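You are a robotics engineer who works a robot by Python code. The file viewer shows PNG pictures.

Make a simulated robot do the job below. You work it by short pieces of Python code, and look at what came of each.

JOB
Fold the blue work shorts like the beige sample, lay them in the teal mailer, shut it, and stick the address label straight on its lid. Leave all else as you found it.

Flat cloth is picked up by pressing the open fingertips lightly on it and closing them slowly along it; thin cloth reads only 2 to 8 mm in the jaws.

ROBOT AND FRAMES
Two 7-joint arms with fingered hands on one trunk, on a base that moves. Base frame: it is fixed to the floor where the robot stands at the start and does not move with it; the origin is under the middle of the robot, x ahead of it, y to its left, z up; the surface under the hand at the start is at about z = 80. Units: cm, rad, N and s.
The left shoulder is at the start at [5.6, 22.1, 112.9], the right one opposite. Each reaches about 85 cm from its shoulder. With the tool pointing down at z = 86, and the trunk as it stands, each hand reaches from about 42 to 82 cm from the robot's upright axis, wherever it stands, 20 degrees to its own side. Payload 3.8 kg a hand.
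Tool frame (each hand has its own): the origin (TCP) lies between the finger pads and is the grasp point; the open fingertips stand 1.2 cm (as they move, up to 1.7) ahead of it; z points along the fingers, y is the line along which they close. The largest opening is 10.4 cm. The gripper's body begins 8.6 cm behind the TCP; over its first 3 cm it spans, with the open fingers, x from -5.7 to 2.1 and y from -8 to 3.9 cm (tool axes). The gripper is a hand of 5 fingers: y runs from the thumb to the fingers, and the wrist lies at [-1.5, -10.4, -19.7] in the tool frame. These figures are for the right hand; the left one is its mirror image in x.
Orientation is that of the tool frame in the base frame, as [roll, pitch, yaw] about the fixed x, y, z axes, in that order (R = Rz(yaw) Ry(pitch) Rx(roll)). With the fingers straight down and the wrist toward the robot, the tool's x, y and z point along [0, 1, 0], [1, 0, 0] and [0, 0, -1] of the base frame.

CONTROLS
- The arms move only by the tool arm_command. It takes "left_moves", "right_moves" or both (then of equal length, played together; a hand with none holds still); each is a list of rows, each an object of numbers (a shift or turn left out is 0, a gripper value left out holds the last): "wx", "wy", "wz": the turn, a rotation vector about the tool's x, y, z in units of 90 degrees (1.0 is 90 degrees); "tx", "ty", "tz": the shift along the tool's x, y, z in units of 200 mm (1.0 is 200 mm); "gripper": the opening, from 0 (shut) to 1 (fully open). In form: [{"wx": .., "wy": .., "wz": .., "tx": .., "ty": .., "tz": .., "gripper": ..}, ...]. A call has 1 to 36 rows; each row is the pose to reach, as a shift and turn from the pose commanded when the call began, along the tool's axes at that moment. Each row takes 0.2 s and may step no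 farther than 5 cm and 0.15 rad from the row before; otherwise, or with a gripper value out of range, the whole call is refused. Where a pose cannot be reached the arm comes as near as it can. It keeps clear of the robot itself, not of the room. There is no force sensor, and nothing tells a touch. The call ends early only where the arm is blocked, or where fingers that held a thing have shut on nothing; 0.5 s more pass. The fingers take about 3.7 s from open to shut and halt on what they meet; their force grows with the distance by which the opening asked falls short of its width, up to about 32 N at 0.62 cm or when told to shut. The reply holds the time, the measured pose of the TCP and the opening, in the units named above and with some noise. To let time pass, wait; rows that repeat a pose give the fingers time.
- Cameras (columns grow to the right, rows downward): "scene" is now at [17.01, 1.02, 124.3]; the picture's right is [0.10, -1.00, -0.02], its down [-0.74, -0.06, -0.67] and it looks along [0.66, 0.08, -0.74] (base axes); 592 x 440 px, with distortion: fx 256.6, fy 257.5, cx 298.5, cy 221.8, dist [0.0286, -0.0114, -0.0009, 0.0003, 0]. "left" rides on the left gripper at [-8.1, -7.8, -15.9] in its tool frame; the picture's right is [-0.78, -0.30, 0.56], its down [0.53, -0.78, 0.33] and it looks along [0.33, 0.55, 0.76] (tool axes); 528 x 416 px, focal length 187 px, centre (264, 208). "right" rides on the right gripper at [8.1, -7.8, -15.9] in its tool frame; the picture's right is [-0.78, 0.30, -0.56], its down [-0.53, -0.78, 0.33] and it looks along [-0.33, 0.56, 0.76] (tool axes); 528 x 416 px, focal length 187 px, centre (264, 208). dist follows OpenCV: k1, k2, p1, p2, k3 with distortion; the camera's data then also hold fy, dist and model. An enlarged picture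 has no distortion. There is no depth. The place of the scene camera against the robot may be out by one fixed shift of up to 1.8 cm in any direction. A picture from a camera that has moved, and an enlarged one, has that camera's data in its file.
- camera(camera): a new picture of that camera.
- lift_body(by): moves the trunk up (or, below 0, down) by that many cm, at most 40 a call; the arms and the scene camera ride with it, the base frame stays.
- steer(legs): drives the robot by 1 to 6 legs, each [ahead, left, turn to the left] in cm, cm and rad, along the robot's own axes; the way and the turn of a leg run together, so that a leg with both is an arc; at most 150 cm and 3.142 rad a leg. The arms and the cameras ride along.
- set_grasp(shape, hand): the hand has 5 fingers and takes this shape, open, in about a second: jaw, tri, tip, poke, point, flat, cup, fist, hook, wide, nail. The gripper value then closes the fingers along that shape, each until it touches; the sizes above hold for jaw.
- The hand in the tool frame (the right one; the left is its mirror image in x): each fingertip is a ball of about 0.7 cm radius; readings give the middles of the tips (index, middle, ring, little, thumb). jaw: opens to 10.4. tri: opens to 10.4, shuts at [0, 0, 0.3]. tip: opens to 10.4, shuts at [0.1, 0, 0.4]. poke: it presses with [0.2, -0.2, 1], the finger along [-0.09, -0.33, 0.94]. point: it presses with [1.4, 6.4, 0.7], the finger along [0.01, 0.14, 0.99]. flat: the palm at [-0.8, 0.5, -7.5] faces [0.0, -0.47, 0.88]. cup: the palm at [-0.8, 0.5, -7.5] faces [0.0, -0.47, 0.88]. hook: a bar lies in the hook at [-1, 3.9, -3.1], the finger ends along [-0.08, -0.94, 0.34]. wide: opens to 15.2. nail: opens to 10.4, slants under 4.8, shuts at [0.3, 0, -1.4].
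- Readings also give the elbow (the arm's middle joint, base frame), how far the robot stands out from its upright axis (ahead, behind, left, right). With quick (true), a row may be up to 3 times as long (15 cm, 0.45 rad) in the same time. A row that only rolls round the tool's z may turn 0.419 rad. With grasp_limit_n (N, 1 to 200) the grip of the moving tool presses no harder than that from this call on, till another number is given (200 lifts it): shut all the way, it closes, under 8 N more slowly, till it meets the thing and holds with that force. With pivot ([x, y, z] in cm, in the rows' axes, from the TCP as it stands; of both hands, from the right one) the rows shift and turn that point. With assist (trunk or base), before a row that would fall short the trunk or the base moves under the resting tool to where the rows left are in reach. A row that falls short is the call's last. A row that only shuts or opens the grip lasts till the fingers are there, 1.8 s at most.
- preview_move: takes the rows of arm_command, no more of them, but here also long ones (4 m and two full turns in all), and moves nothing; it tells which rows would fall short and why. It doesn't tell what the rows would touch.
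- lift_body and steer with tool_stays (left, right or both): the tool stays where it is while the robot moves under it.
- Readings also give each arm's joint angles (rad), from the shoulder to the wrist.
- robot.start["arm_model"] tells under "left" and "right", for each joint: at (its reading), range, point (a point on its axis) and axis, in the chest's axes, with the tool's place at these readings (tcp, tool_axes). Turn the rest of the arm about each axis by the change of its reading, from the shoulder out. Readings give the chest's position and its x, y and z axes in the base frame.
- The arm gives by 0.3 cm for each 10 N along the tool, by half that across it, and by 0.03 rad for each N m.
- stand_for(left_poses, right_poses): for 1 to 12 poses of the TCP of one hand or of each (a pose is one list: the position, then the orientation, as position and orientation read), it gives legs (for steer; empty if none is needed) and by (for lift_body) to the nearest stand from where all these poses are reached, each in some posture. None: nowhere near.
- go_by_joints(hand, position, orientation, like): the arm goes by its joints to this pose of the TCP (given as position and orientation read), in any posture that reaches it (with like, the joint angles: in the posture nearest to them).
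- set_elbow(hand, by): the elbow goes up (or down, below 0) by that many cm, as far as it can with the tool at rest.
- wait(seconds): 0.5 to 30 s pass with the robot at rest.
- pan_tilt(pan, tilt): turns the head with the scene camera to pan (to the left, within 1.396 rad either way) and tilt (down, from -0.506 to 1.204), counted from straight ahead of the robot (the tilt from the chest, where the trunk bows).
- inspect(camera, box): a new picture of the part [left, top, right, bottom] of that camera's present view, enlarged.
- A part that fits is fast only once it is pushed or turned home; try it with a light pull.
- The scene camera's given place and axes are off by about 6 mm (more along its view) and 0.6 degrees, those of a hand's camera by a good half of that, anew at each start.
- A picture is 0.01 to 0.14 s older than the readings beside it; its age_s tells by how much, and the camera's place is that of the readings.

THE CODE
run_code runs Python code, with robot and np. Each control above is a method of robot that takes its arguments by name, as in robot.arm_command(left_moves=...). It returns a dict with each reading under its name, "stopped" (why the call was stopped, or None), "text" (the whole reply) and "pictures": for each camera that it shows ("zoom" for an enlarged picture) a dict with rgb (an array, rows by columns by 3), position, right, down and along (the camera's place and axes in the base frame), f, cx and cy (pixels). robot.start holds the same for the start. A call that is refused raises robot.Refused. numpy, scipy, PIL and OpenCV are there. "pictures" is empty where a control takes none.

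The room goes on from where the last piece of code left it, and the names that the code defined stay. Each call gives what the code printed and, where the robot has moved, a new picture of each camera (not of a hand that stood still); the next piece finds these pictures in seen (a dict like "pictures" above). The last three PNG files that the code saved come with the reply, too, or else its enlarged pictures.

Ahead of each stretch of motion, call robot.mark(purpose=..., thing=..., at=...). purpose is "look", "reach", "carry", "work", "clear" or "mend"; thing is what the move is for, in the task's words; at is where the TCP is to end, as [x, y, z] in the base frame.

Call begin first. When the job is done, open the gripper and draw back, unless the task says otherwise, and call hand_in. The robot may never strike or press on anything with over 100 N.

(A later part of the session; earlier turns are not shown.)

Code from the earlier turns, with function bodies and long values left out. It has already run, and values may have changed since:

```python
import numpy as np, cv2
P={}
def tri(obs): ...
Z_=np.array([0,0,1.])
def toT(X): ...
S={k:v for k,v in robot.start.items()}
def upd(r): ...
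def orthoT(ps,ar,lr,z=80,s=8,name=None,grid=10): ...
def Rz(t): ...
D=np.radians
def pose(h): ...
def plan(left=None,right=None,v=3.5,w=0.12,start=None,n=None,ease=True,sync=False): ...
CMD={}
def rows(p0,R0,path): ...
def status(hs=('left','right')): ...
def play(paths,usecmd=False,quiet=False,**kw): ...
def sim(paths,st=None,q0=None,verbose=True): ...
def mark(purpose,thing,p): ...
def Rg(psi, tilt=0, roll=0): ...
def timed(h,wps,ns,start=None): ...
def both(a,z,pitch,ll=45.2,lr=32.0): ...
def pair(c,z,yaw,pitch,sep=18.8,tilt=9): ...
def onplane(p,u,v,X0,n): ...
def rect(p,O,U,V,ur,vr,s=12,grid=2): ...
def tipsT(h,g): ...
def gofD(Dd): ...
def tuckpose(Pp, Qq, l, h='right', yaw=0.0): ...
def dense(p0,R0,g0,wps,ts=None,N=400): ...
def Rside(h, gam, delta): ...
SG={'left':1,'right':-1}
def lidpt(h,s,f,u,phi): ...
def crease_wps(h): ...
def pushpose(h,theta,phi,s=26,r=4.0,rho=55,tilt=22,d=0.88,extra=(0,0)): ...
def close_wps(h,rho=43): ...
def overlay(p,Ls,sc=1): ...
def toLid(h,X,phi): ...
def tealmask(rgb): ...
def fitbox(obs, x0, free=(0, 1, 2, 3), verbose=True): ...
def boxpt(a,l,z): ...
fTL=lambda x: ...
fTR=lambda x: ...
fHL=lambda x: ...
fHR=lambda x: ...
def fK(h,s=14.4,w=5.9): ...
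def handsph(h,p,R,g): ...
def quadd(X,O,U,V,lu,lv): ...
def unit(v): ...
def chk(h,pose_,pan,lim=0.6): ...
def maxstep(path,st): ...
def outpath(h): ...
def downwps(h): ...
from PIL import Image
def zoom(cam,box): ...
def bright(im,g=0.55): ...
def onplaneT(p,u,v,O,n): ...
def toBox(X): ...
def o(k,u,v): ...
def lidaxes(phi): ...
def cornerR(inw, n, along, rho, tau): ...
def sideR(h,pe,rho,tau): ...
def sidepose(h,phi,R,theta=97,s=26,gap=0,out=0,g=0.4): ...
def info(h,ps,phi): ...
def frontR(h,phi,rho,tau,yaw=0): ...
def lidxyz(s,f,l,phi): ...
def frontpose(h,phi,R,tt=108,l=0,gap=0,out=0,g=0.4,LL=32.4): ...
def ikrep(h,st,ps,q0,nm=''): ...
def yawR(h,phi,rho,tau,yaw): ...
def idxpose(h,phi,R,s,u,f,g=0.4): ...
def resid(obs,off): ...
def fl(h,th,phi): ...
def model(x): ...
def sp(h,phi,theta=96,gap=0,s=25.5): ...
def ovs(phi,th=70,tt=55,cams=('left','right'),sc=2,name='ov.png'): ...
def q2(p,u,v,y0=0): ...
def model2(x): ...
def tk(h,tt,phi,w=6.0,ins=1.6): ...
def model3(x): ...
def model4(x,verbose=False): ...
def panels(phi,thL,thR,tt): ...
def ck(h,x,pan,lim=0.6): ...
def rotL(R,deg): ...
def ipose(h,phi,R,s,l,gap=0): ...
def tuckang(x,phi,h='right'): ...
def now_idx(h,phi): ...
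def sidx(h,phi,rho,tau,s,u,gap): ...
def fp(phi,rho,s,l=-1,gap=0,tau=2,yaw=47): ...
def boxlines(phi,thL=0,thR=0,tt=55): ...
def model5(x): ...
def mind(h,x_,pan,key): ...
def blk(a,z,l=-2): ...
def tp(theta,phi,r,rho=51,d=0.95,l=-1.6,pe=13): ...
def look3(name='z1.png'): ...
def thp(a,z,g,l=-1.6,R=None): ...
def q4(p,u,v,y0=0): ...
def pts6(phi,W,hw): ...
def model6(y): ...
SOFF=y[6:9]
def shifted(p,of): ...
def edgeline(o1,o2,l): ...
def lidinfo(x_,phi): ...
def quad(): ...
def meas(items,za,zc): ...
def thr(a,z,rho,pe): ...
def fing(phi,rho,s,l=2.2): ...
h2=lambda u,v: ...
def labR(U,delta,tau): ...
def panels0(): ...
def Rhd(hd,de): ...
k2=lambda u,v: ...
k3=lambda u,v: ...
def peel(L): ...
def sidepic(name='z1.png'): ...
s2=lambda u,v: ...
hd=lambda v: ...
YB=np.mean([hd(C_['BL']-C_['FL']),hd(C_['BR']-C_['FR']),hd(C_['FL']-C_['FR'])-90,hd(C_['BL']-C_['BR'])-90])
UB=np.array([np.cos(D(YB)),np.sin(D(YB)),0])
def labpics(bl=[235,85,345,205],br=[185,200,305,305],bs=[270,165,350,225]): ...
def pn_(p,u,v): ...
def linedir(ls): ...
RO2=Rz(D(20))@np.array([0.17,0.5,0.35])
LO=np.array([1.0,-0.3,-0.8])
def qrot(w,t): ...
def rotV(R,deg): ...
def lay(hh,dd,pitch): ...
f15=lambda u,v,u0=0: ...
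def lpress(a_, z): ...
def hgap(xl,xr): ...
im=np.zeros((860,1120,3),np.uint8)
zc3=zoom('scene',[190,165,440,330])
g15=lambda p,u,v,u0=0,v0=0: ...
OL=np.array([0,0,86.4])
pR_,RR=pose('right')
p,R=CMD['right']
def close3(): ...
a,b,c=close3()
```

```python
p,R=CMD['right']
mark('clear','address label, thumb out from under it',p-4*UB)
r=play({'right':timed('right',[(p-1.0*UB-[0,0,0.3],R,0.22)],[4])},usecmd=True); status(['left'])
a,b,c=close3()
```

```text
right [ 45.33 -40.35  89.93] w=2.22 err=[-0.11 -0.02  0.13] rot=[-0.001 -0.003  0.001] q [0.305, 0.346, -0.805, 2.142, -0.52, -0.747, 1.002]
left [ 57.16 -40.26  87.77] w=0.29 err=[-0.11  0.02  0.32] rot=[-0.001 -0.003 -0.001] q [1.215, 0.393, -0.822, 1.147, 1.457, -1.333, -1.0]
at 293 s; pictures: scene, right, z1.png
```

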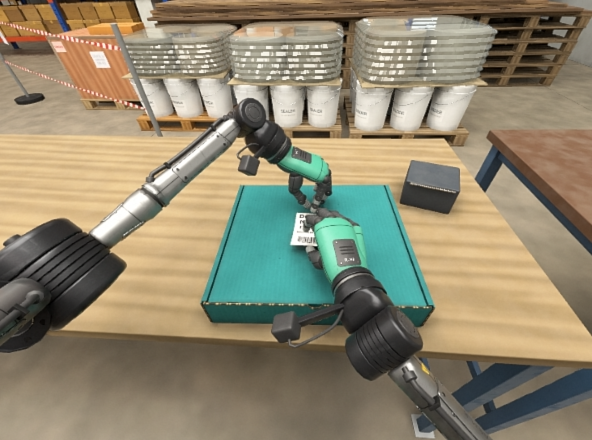

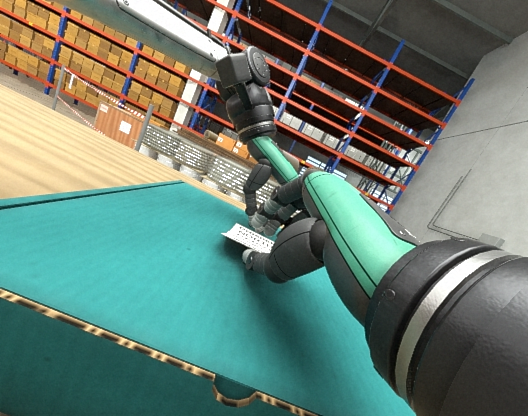

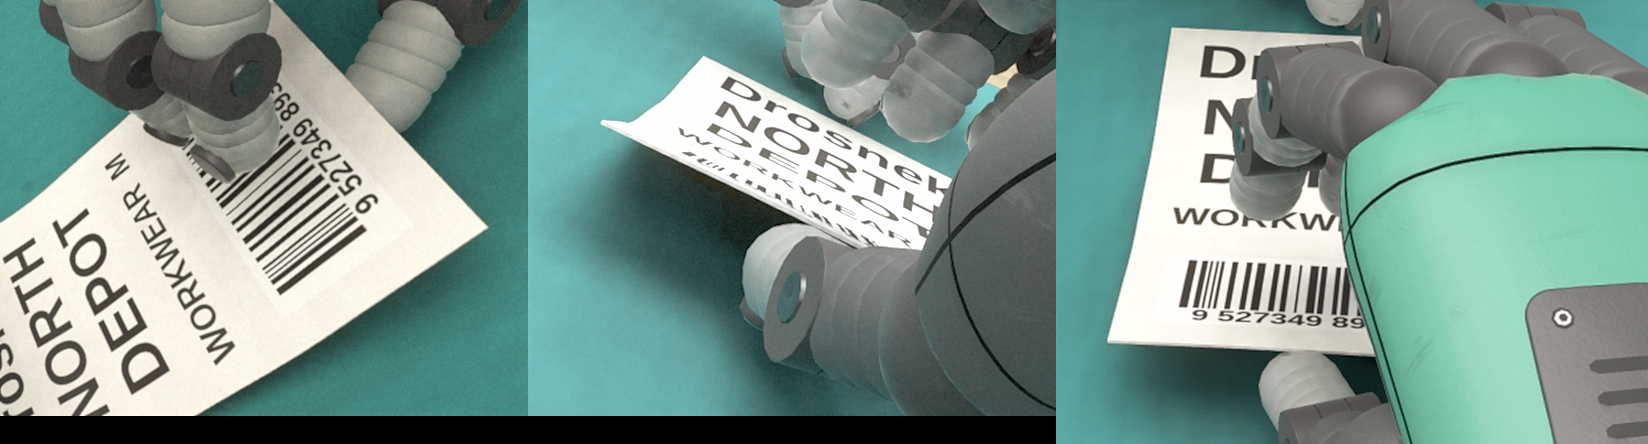

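```python
p,R=CMD['right']; th0=p+R@tipsT('right',0.22)['thumb']
gs=np.linspace(0.22,0.6,8)[1:]
pR=[(th0+0.3*UB*min(1,(i+1)/2)-R@tipsT('right',g)['thumb'],R,float(g)) for i,g in enumerate(gs)]; pR+=[pR[-1]]
p,R2=CMD['left']
pL=timed('left',[(p+[0,0,1.0],R2,0.0),(p+[-0.5,0,1.6],R2,0.2),(p+[-1.5,0,1.4],R2,0.2)],[2,4,2])
print(hgap(pL[-1],pR[-1]),ck('right',pR[-1],panels0(),0.8))
mark('clear','address label, open the hand off it',pR[-1][0])
r=play({'right':pR,'left':pL},usecmd=True); print(S['left_fingertips'],S['right_fingertips'])
a,b,c=labpics([230,130,430,290],[190,200,300,287],[275,190,365,258])
```

```text
(2.91, 'index2', 'ring0') [('lid', 'thumb0', 0.65)]
right [ 47.07 -40.21  91.27] w=6.08 err=[-0.05  0.    0.07] rot=[-0.001 -0.003  0.001] q [0.384, 0.333, -0.806, 2.115, -0.457, -0.778, 0.986]
left [ 55.67 -40.26  88.94] w=2.07 err=[-0.11  0.02  0.09] rot=[-0.001 -0.003 -0.001] q [1.21, 0.445, -0.838, 1.257, 1.475, -1.333, -0.929]
[[-0.53, 1.69, 0.41], [1.11, 1.77, 0.38], [2.89, 1.73, -0.04], [4.31, 2.05, -1.23], [0.05, -1.87, 0.24]] [[0.64, 3.8, 0.39], [-1.15, 3.84, 0.41], [-2.83, 3.93, -0.02], [-4.23, 4.07, -1.23], [-0.1, -3.85, 0.25]]
at 295 s; pictures: scene, right, left, z1.png
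```

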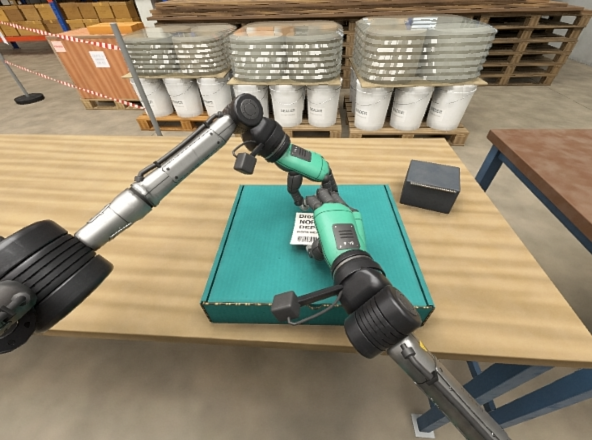

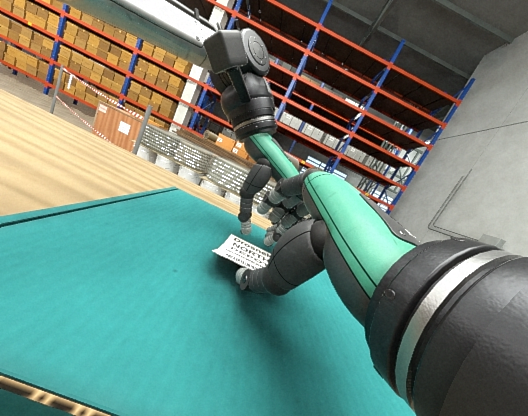

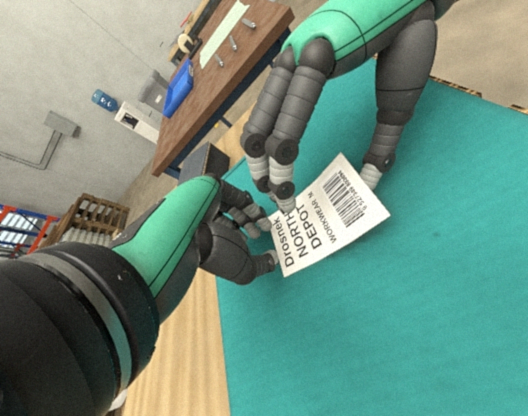

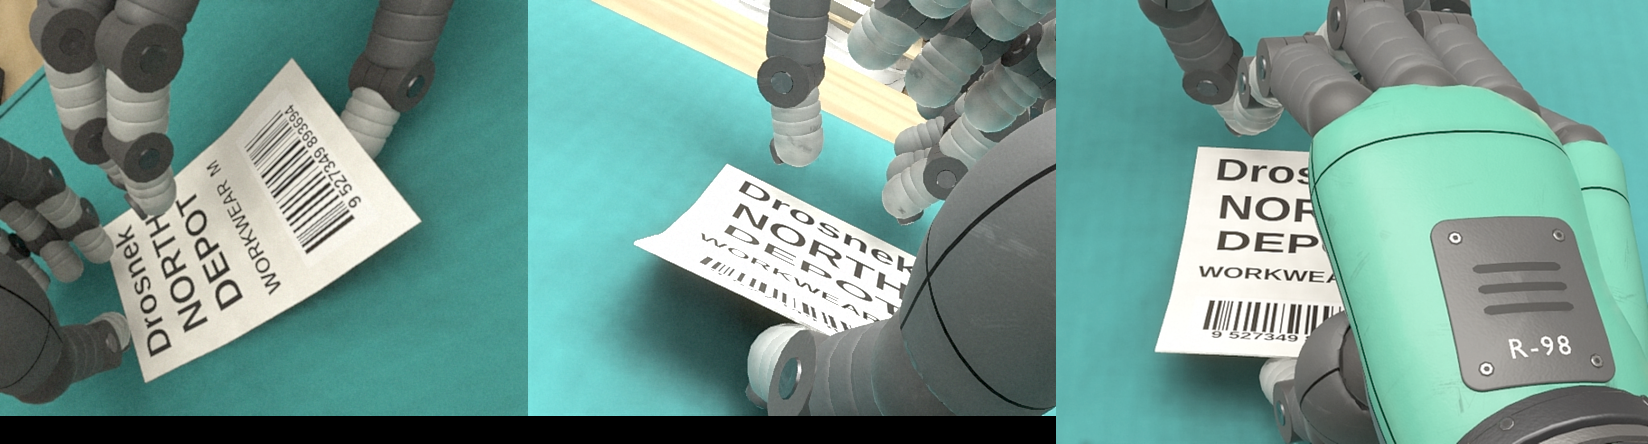

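```python
tl=np.array(S['left_fingertips']); RW2=Rz(D(YB))@Rg(-90,3,-1); print(np.round(tl@RW2.T,2))
PA=np.array([53.9,-40.6,87.9])
pL=timed('left',[(PA+[0.3,0,0.6],RW2,0.2),(PA,RW2,0.2),(PA-[0,0,0.35],RW2,0.2)],[2,2,1])
print(hgap(pL[-1],CMD['right']+(0.6,)))
mark('work','address label, press its middle on the lid',PA)
r=play({'left':pL},usecmd=True); print(S['left_fingertips']); status(['right'])
a,b,c=labpics([220,130,420,290],[190,200,300,287],[275,190,365,258])
```

```text
[[-0.48 -1.71 -0.41]
 [ 1.16 -1.76 -0.29]
 [ 2.91 -1.68  0.22]
 [ 4.27 -1.95  1.49]
 [ 0.03  1.87 -0.27]]
(1.24, 'index2', 'ring0')
left [ 53.79 -40.63  88.01] w=2.01 err=[-0.11 -0.03  0.46] rot=[-0.005 -0.007 -0.001] q [1.187, 0.461, -0.864, 1.332, 1.44, -1.344, -0.86]
[[-0.52, 1.77, 0.4], [1.11, 1.77, 0.38], [2.89, 1.73, -0.04], [4.31, 2.05, -1.23], [0.05, -1.87, 0.24]]
right [ 46.99 -40.22  91.33] w=6.08 err=[-0.13 -0.01  0.13] rot=[-0.001 -0.005  0.001] q [0.382, 0.333, -0.806, 2.115, -0.459, -0.777, 0.986]
at 297 s; pictures: scene, left, z1.png
```

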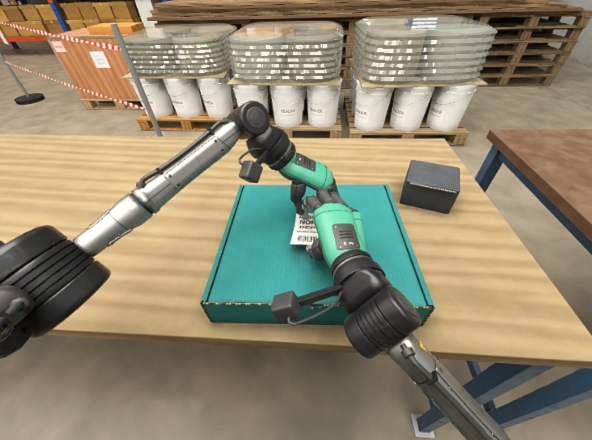

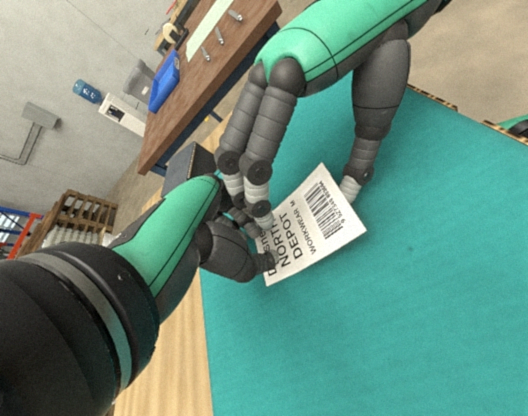

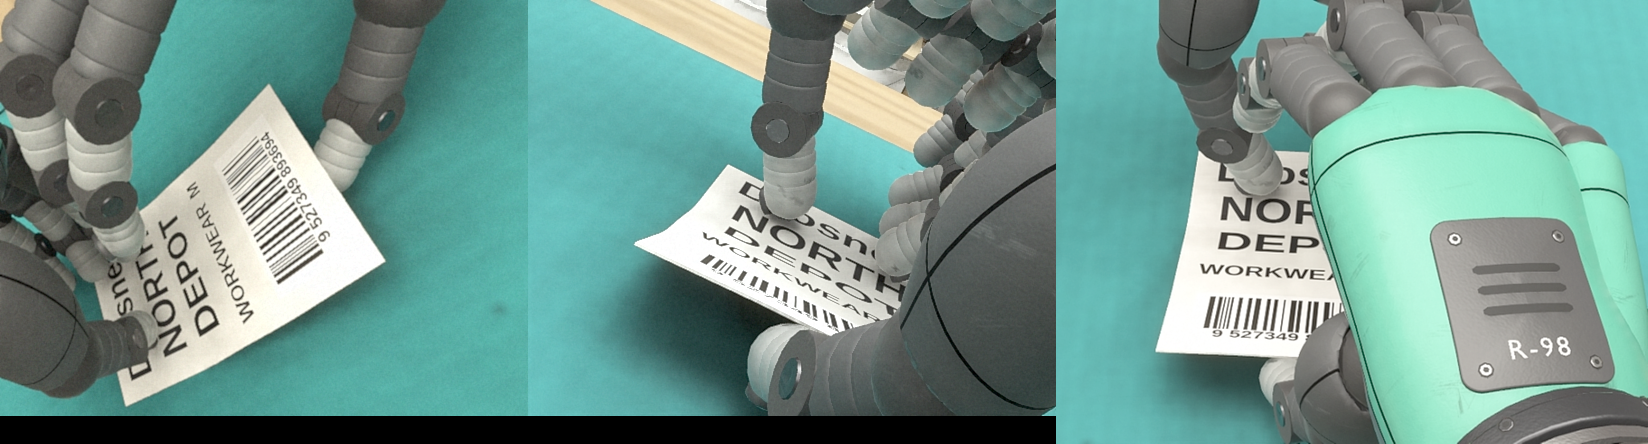

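```python
p,R=CMD['right']
mark('clear','address label, thumb out from under it',p-4*UB)
r=play({'right':timed('right',[(p-1.3*UB,R,0.6)],[4])},usecmd=True); status(['left']); print(S['right_fingertips'])
a,b,c=labpics([220,130,420,290],[190,200,300,287],[275,190,365,258])
```

```text
right [ 45.65 -40.26  91.31] w=6.08 err=[-0.17 -0.03  0.11] rot=[-0.001 -0.005  0.001] q [0.347, 0.344, -0.81, 2.157, -0.48, -0.789, 0.984]
left [ 53.79 -40.6   88.  ] w=2.03 err=[-0.11 -0.    0.45] rot=[-0.003 -0.007 -0.001] q [1.189, 0.459, -0.866, 1.332, 1.438, -1.346, -0.859]
[[0.64, 3.8, 0.39], [-1.15, 3.84, 0.41], [-2.83, 3.93, -0.02], [-4.23, 4.07, -1.23], [-0.1, -3.85, 0.25]]
at 298 s; pictures: scene, right, z1.png
```

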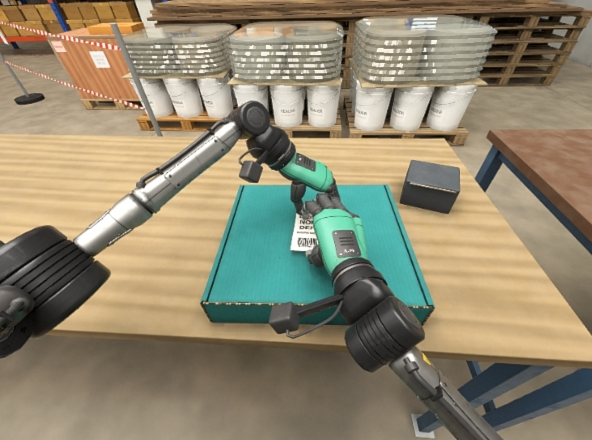

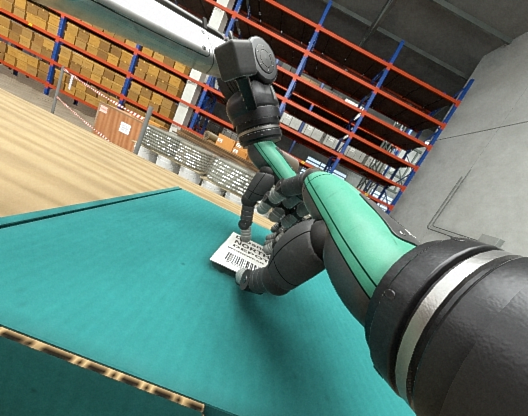

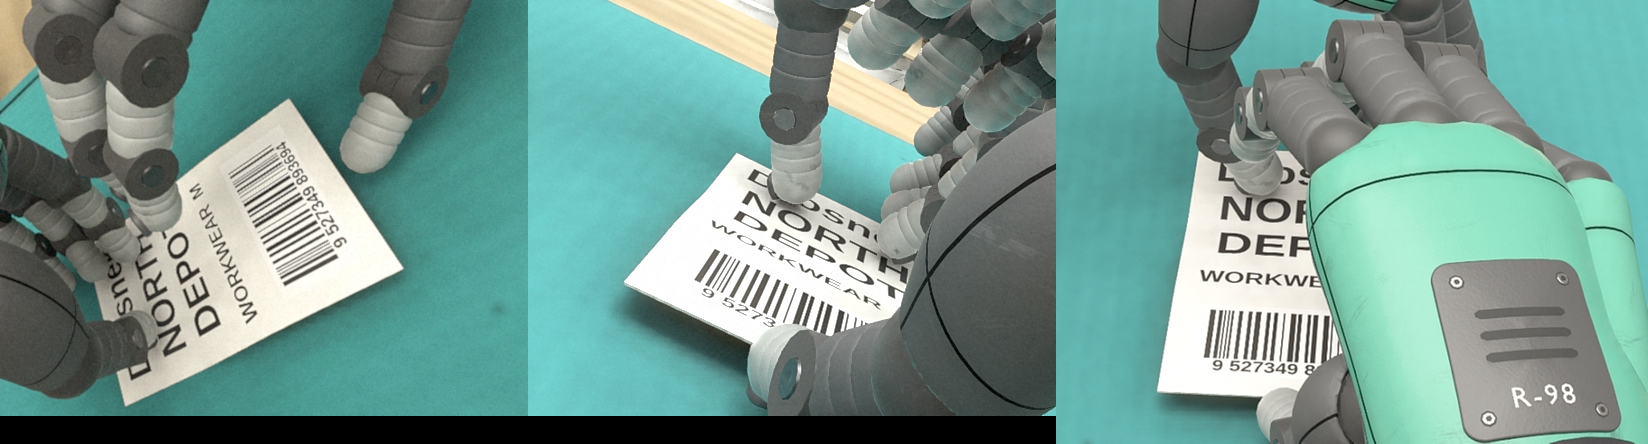

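```python
p,R=CMD['right']; RH=rotV(R,15); gh=0.6
def thr2(X,R): return (np.array(X,float)-R@tipsT('right',gh)['thumb'],R,gh)
wpR=[(p-1.5*UB+[0,-1.0,1.2],R,gh),thr2([43.5,-48,90.5],rotV(R,9)),thr2([45.5,-53,88.6],RH)]
pR=timed('right',wpR,[2,3,4])
def press(a_): 
    X=np.array([a_,-40.6+(a_-53.9)*np.tan(D(YB)),0.])
    return [(X+[1.3,0,88.8],RW2,0.2),(X+[0.15,0,88.7],RW2,0.2),(X+[0,0,88.0],RW2,0.2),(X+[0,0,87.62],RW2,0.2)]
pl0=CMD['left'][0]
pL=[(pl0,RW2,0.2)]*3+[(pl0+[0,0,0.8],RW2,0.2)]
for a_ in(51.1,48.7,46.5):
    pL+=press(a_); 
    if a_>47: pL+=[(pL[-1][0]+[0,0,0.7],RW2,0.2)]
pR+=[pR[-1]]*(len(pL)-len(pR))
print([hgap(l_,r_)[0] for l_,r_ in zip(pL,pR)]); print([ck('right',x_,panels0(),0.9) for x_ in pR[:9]])
sim({'left':pL,'right':pR})
print(robot.preview_move(left_moves=rows(*CMD['left'],pL),right_moves=rows(*CMD['right'],pR))['text'][:200])
```

```text
[3.2, 3.46, 3.14, 2.84, 1.92, 2.78, 4.19, 5.22, 5.99, 6.05, 6.05, 6.01, 6.0, 6.02, 6.18, 6.31, 6.2, 6.15]
[[], [], [], [], [], [], [], [], []]
worst {'left': 0.02, 'right': 0.0} margin {'left': 0.65, 'right': 0.25} clear 1.6 elbow z {'left': 99, 'right': 86} {'left': [1.07, 0.6, -0.86, 1.68, 1.41, -1.32, -0.67], 'right': [0.5, 0.69, -0.59, 2.17, 0.25, -0.86, 0.85]}
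every row is in reach
left fingertips at the last pose, as now bent (base frame): [[58.3, -22.7, 87.3], [59.9, -22.1, 87.4], [61.4, -21.4, 87.8], [62.8, -21.0, 89.1], [57.5, -19.2, 87.3]]
right finger
at 298 s; pictures: scene
```

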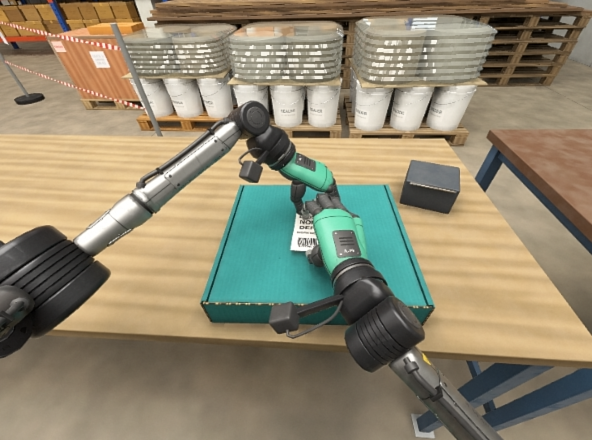

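```python
mark('work','address label, press it down along its length',pL[-1][0])
r=play({'left':pL,'right':pR},usecmd=True)
a,b,c=labpics([150,170,350,330],[120,150,280,276],[275,195,350,262])
```

```text
left [ 46.41 -40.76  87.97] w=2.11 err=[-0.09 -0.04  0.35] rot=[ 0.002 -0.004 -0.001] q [1.056, 0.604, -0.853, 1.703, 1.4, -1.325, -0.658]
right [ 48.62 -52.87  90.88] w=6.1 err=[-0.09 -0.01  0.1 ] rot=[-0.002 -0.003  0.003] q [0.49, 0.702, -0.59, 2.18, 0.239, -0.857, 0.859]
at 302 s; pictures: scene, right, left, z1.png
```

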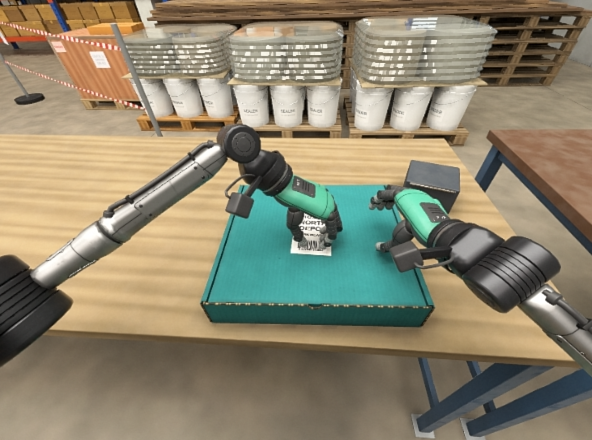

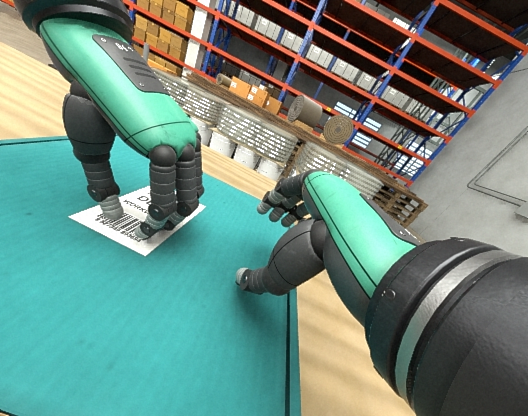

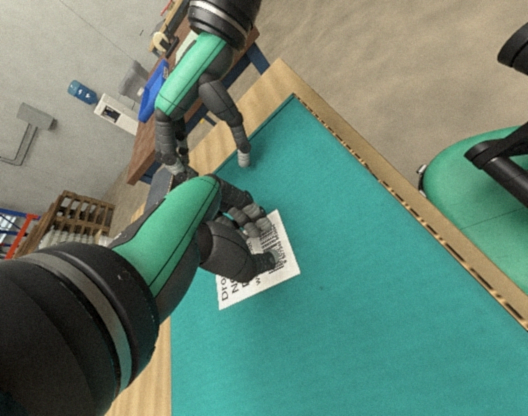

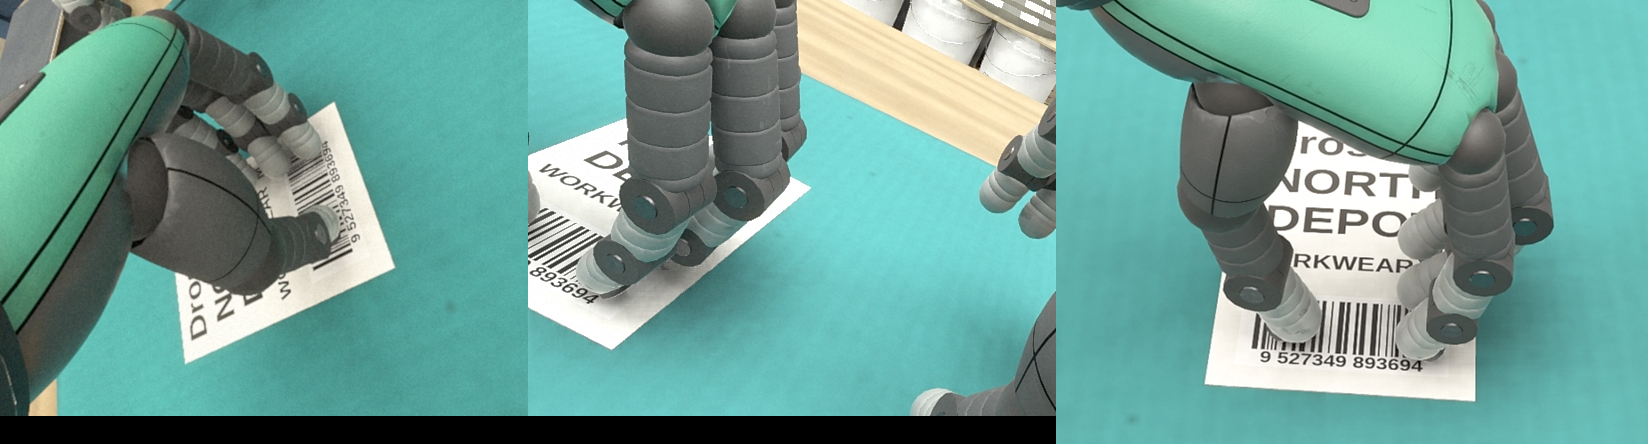

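```python
p,R=CMD['right']
mark('work','teal mailer, hold it while the label is smoothed',p-[0,0,1.25])
r=play({'right':[(p-[0,0,z],R,gh) for z in(0.6,1.0,1.25)]},usecmd=True); print(S['right_fingertips'])
eR=pose('right')[0][2]-CMD['right'][0][2]; print(eR)
if eR>0.25:
    def at(a_,z): return (np.array([a_,-40.6+(a_-53.9)*np.tan(D(YB)),z]),RW2,0.2)
    pL=timed('left',[at(45.6,87.74),at(50,87.77),at(55.2,87.8)],[2,4,5])
    mark('work','address label, smooth it on',pL[-1][0])
    r=play({'left':pL},usecmd=True); status(['right'])
a,b,c=labpics([200,150,400,310],[60,150,220,276],[275,195,350,262])
```

```text
right [ 48.56 -52.92  89.88] w=6.02 err=[-0.15 -0.06  0.35] rot=[-0.001 -0.001  0.003] q [0.468, 0.7, -0.593, 2.168, 0.22, -0.833, 0.86]
[[0.64, 3.8, 0.39], [-1.15, 3.84, 0.41], [-2.83, 3.93, -0.02], [-4.23, 4.07, -1.23], [0.07, -3.88, 0.22]]
0.34922102141023004
left [ 55.08 -40.63  87.88] w=2.15 err=[-0.12 -0.05  0.08] rot=[-0.002 -0.002  0.   ] q [1.204, 0.419, -0.85, 1.25, 1.428, -1.361, -0.901]
right [ 48.59 -52.88  89.91] w=6.19 err=[-0.11 -0.02  0.38] rot=[-0.002 -0.003  0.003] q [0.469, 0.698, -0.593, 2.168, 0.222, -0.833, 0.859]
at 306 s; pictures: scene, right, left, z1.png
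```

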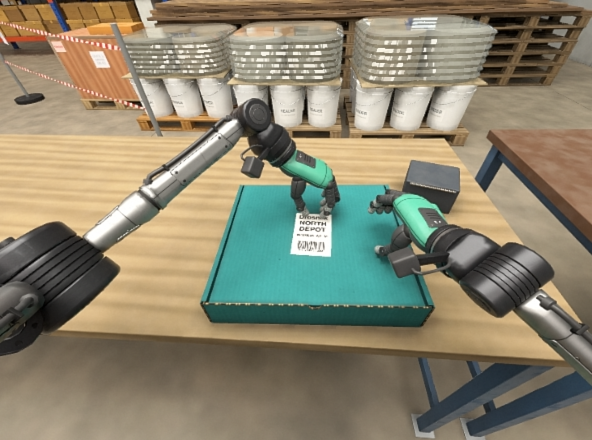

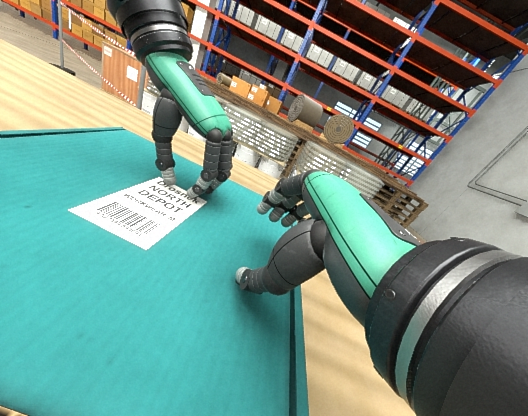

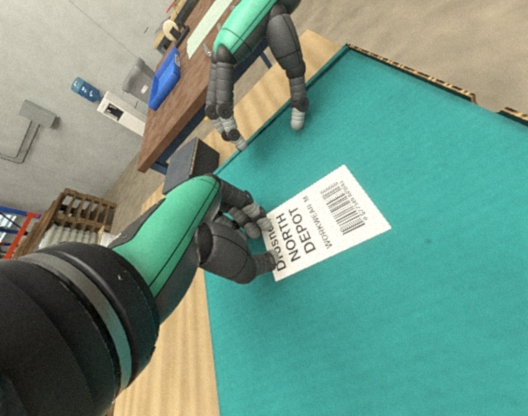

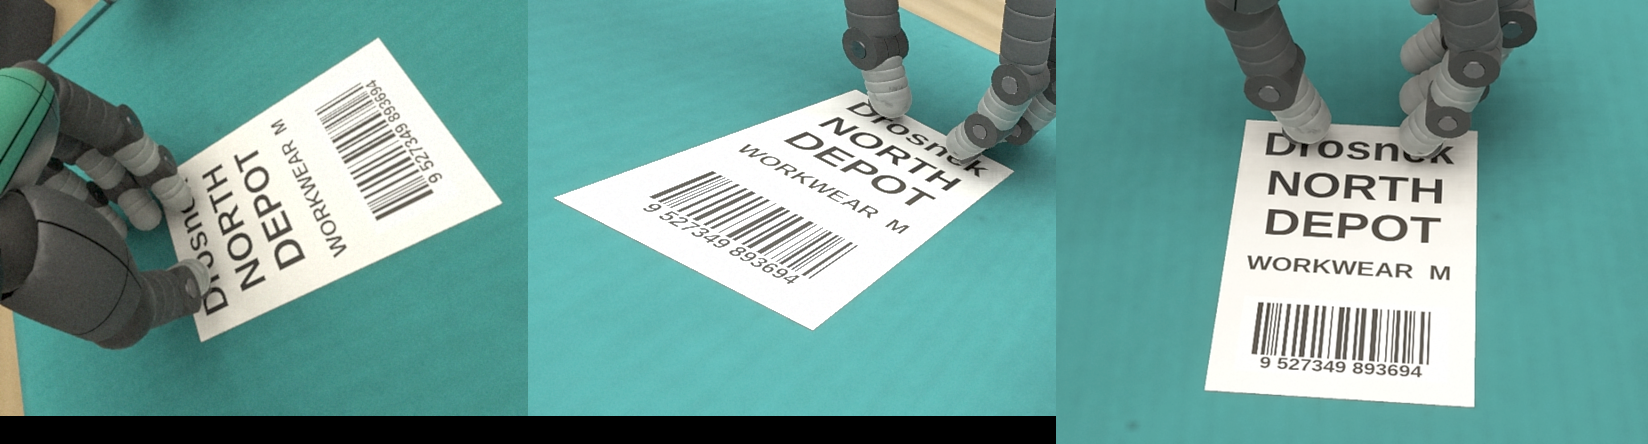

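```python
mark('work','address label, smooth it on firmly',at(45.6,87.4)[0])
r=play({'left':[at(55.2,87.62),at(55.2,87.48)]},usecmd=True)
eL=pose('left')[0][2]-CMD['left'][0][2]; z0=87.48-max(0,0.27-eL); print(eL,z0)
pL=timed('left',[at(50.4,z0-0.07),at(45.6,z0-0.14)],[5,5])
r=play({'left':pL},usecmd=True); status(['right'])
a,b,c=labpics([150,170,350,330],[60,150,220,276],[275,195,350,262])
```

```text
left [ 55.1  -40.6   87.84] w=2.15 err=[-0.1  -0.02  0.36] rot=[-0.    -0.006  0.   ] q [1.204, 0.417, -0.85, 1.248, 1.426, -1.36, -0.902]
0.35999999999999943 87.48
left [ 45.55 -40.77  87.72] w=1.96 err=[-0.05 -0.03  0.38] rot=[ 0.002 -0.002 -0.002] q [1.044, 0.62, -0.86, 1.737, 1.4, -1.316, -0.642]
right [ 48.6  -52.91  89.94] w=6.33 err=[-0.11 -0.04  0.41] rot=[-0.001 -0.002  0.003] q [0.469, 0.698, -0.592, 2.168, 0.22, -0.831, 0.86]
at 309 s; pictures: scene, left, z1.png
```

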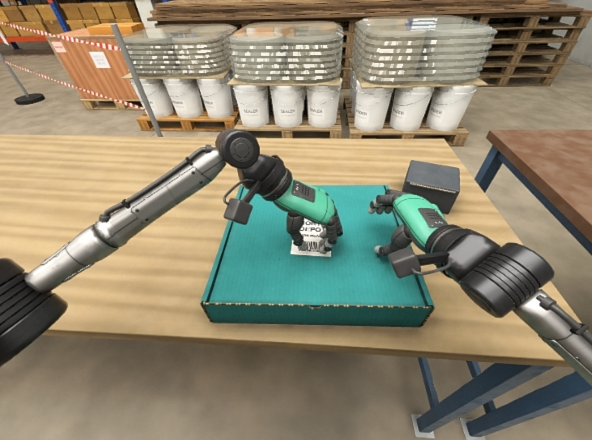

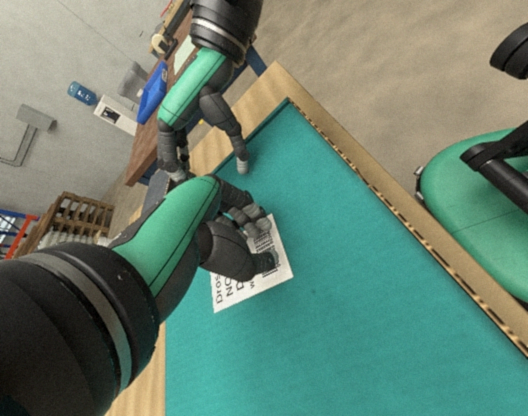

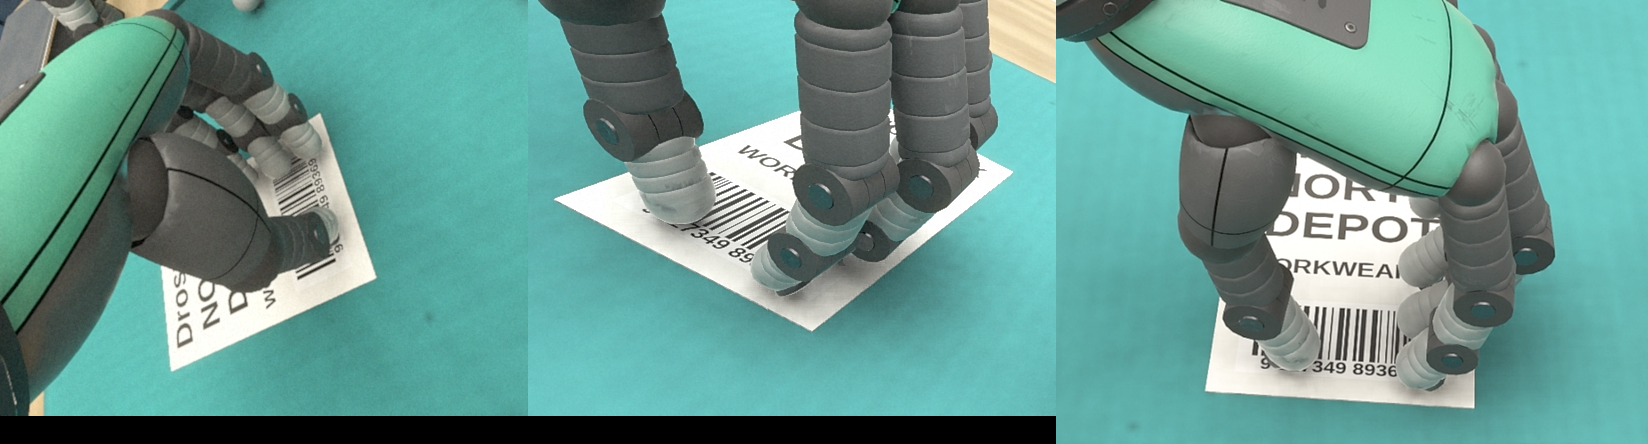

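```python
pl,Rl=CMD['left']; pr,Rr=CMD['right']
wpL=[(pl+[0,0,2.5],Rl,0.22),(pl+[-0.5,8,9],Rl,0.5),(np.array([42,-12,102.]),Rz(D(25))@Rl,1.0)]
wpR=[(pr+[0,0,2.5],Rr,0.62),(pr+[-0.5,-6,8],Rr,0.8),(np.array([47,-72,101.]),Rz(D(-8))@Rr,1.0)]
pp=plan(left=wpL,right=wpR,start=CMD,v=3.0,w=0.1); print(len(pp['left'])); sim(pp)
print([ck(h,x_,panels0(),1.0) for h in SG for x_ in pp[h][2:]])
pv=robot.preview_move(left_moves=rows(*CMD['left'],pp['left']),right_moves=rows(*CMD['right'],pp['right']))['text']; print(pv[:100])
if pv.startswith('every'):
    mark('clear','teal mailer',pp['right'][-1][0])
    play(pp,usecmd=True)
    zc4=zoom('scene',[185,150,470,335]); Image.fromarray(bright(zc4['rgb'],.8)).resize((1184,888),Image.LANCZOS).save('z2.png')
```

```text
14
worst {'left': 0.02, 'right': 0.01} margin {'left': 0.52, 'right': 0.25} clear 4.7 elbow z {'left': 99, 'right': 91} {'left': [0.73, 1.58, -0.32, 1.93, 2.04, -1.24, -0.7], 'right': [0.18, 1.28, 0.05, 2.22, 0.84, -0.69, 0.84]}
[[], [], [], [], [], [], [], [], [], [], [], [], [], [], [], [], [], [], [], [], [], [], [], []]
every row is in reach
left fingertips at the last pose, as now bent (base frame): [[44.3, 2.6, 101.6
left [ 41.8  -12.01 101.94] w=9.58 err=[-0.2  -0.01 -0.06] rot=[ 0.005 -0.005 -0.001] q [0.696, 1.651, -0.325, 1.958, 2.093, -1.189, -0.724]
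right [ 46.87 -72.   101.02] w=10.15 err=[-0.13  0.    0.02] rot=[ 0.003 -0.002  0.003] q [0.117, 1.293, 0.106, 2.238, 0.848, -0.675, 0.843]
at 314 s; pictures: scene, right, left, z2.png
```

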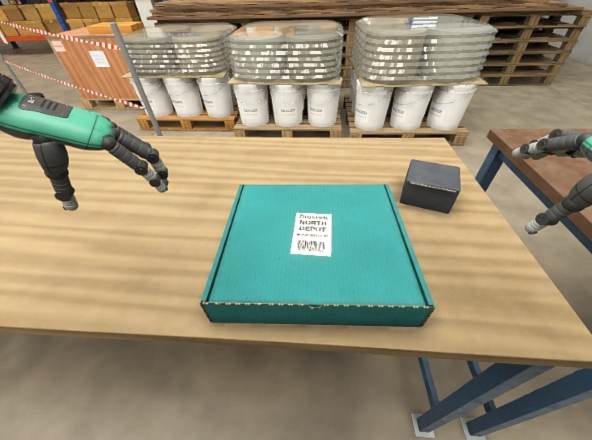

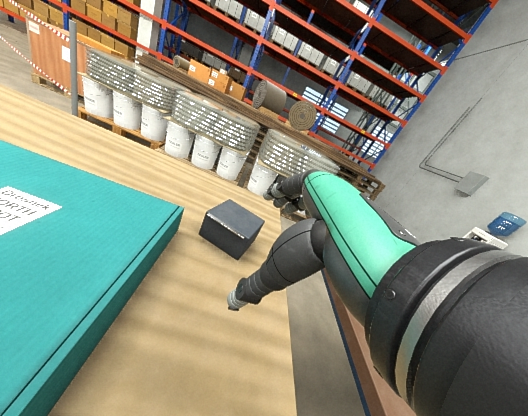

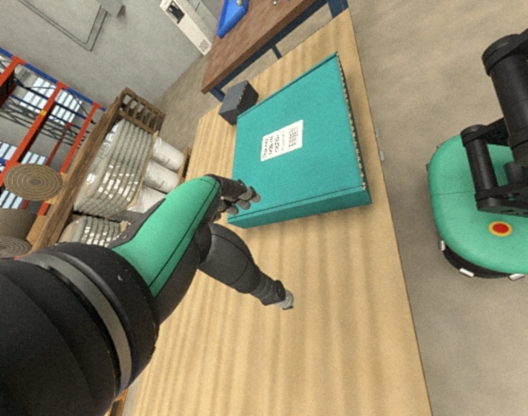

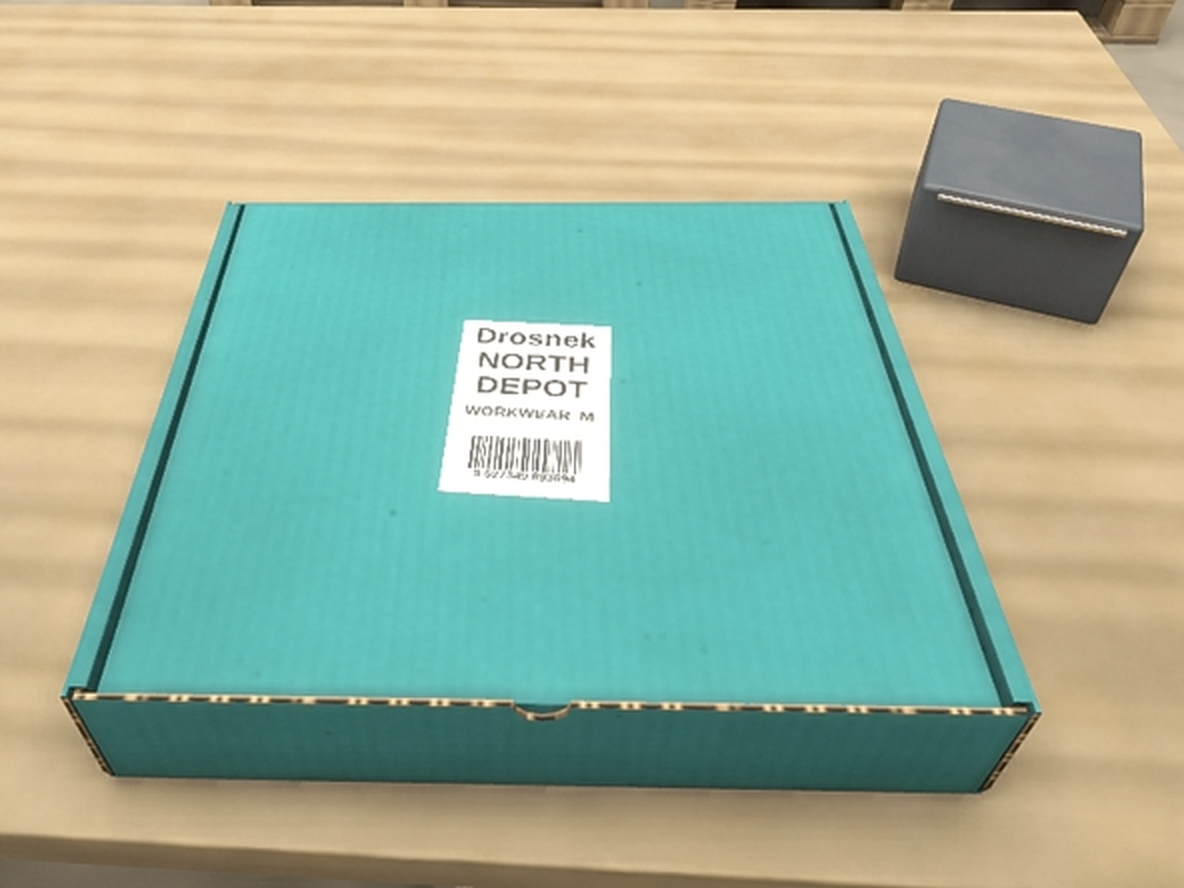

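```python
zs=shifted(zc4,SOFF); s2=lambda u,v:(zs,(u+0.5)/2-0.5,(v+0.5)/2-0.5)
C2={k:onplaneT(*s2(*uv),np.array([0,0,86.75]),Z_) for k,uv in(('FL',(62,695)),('FR',(1041,713)),('BL',(228,203)),('BR',(847,202)))}
L2={k:onplaneT(*s2(*uv),np.array([0,0,86.4]),Z_) for k,uv in(('FL',(439,491)),('FR',(609,501)),('BL',(464,320)),('BR',(611,326)))}
def yaws(C): return np.round([hd(C['BL']-C['FL']),hd(C['BR']-C['FR']),hd(C['FL']-C['FR'])-90,hd(C['BL']-C['BR'])-90],1)
print('box',yaws(C2),np.round(np.mean(list(C2.values()),0),1),'label',yaws(L2),np.round(np.mean(list(L2.values()),0),1),np.linalg.norm(L2['BL']-L2['FL']),np.linalg.norm(L2['FL']-L2['FR']))
print('dispenser',np.round(onplaneT(*s2(896,279),np.array([0,0,80.1]),Z_),1),np.round(onplaneT(*s2(1097,324),np.array([0,0,80.1]),Z_),1))
upd(robot.wait(seconds=4))
a=zoom('left',[220,40,385,235]); c=zoom('scene',[275,200,350,262]); d=zoom('scene',[190,270,270,330])
im=np.zeros((444,528+592*2,3),np.uint8); im[:416,:528]=bright(a['rgb'],.8); im[:,528:1120]=c['rgb']; im[:,1120:]=bright(d['rgb'],.7); Image.fromarray(im).save('z1.png')
print([k for k in P.keys()][:60])
```

```text
box [2.  2.3 2.  2. ] [ 50.8 -40.6  86.8] label [-1.3 -1.8 -1.6 -1.2] [ 50.8 -40.3  86.4] 11.995817523647437 7.868032569731648
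dispenser [ 69.  -63.6  80.1] [ 65.1 -74.9  80.1]
['s0', 's1', 'z1', 'z2', 'l0', 'r0', 's2', 'z3', 'z4', 'z5', 'z6', 'z7', 'z8', 'z9', 'z10', 'z11', 'z12', 's3', 'r3', 'l3', 'z13', 'z14', 'z15', 's4', 'r4', 'l4', 'z16', 'z17', 's5', 'r5', 'l5', 'z18', 'z19', 'z20', 's6', 's7', 'r7', 'l7', 's8', 'r8', 'l8', 'a', 'b', 's9', 'r9', 'l9', 'c', 's10', 'r10', 'l10', 's11', 'r11', 'l11', 's12', 'r12', 'l12', 's13', 'r13', 'l13', 'L1']
at 321 s; pictures: scene, z1.png
```

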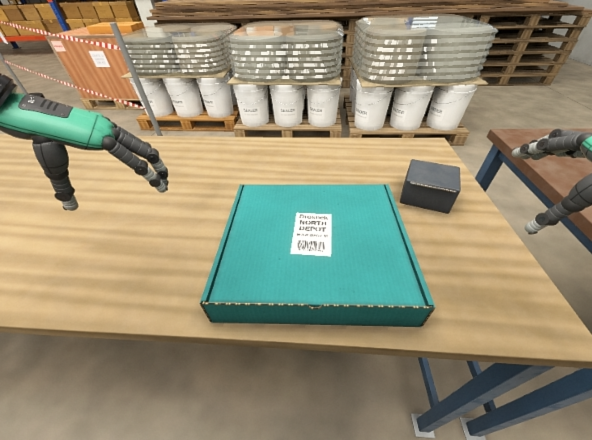

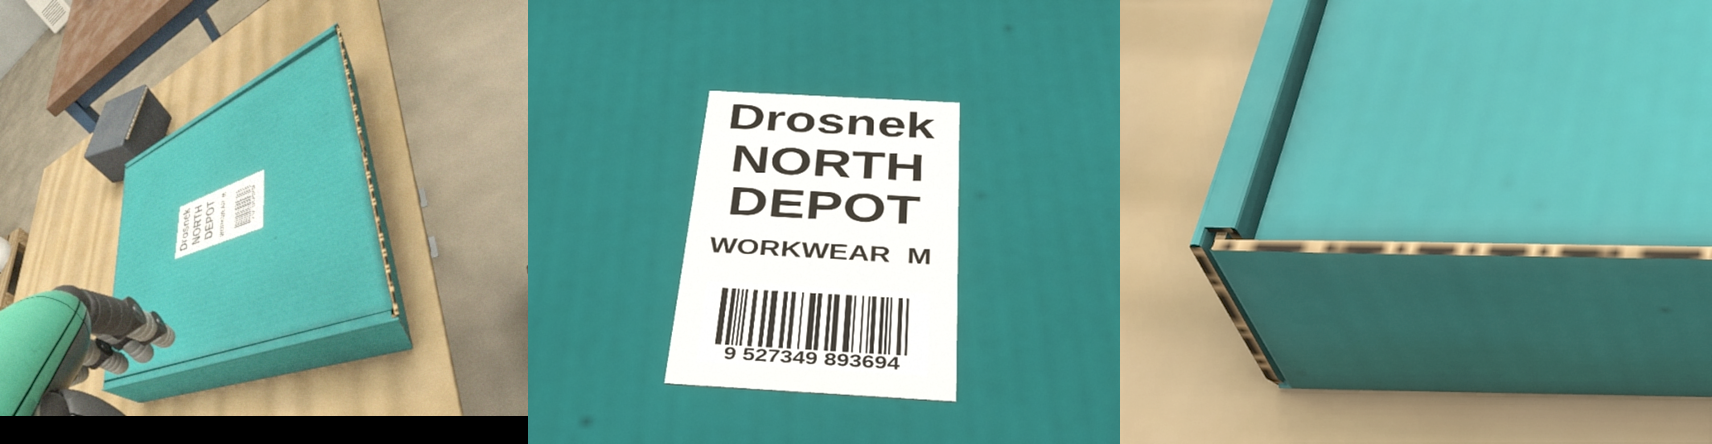

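```python
pn=robot.camera(camera='scene')['pictures']['scene']
p0=robot.start['pictures']['scene']
ims=[orthoT(x_,(28,85),(-82,-12),z=86.7,s=8,grid=10) for x_ in(p0,P['s2'],pn)]
Image.fromarray(np.hstack(ims)).save('o1.png')
```

```text
at 323 s; pictures: o1.png
```

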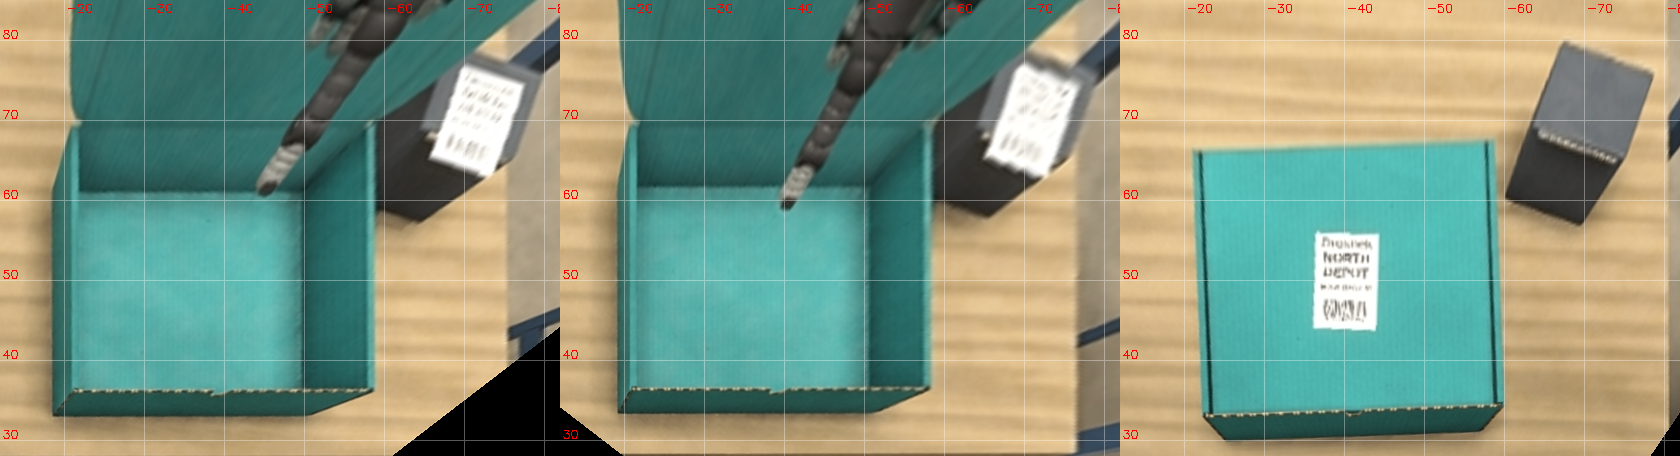

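Request:
hand_in()

```text
Handed in.
```

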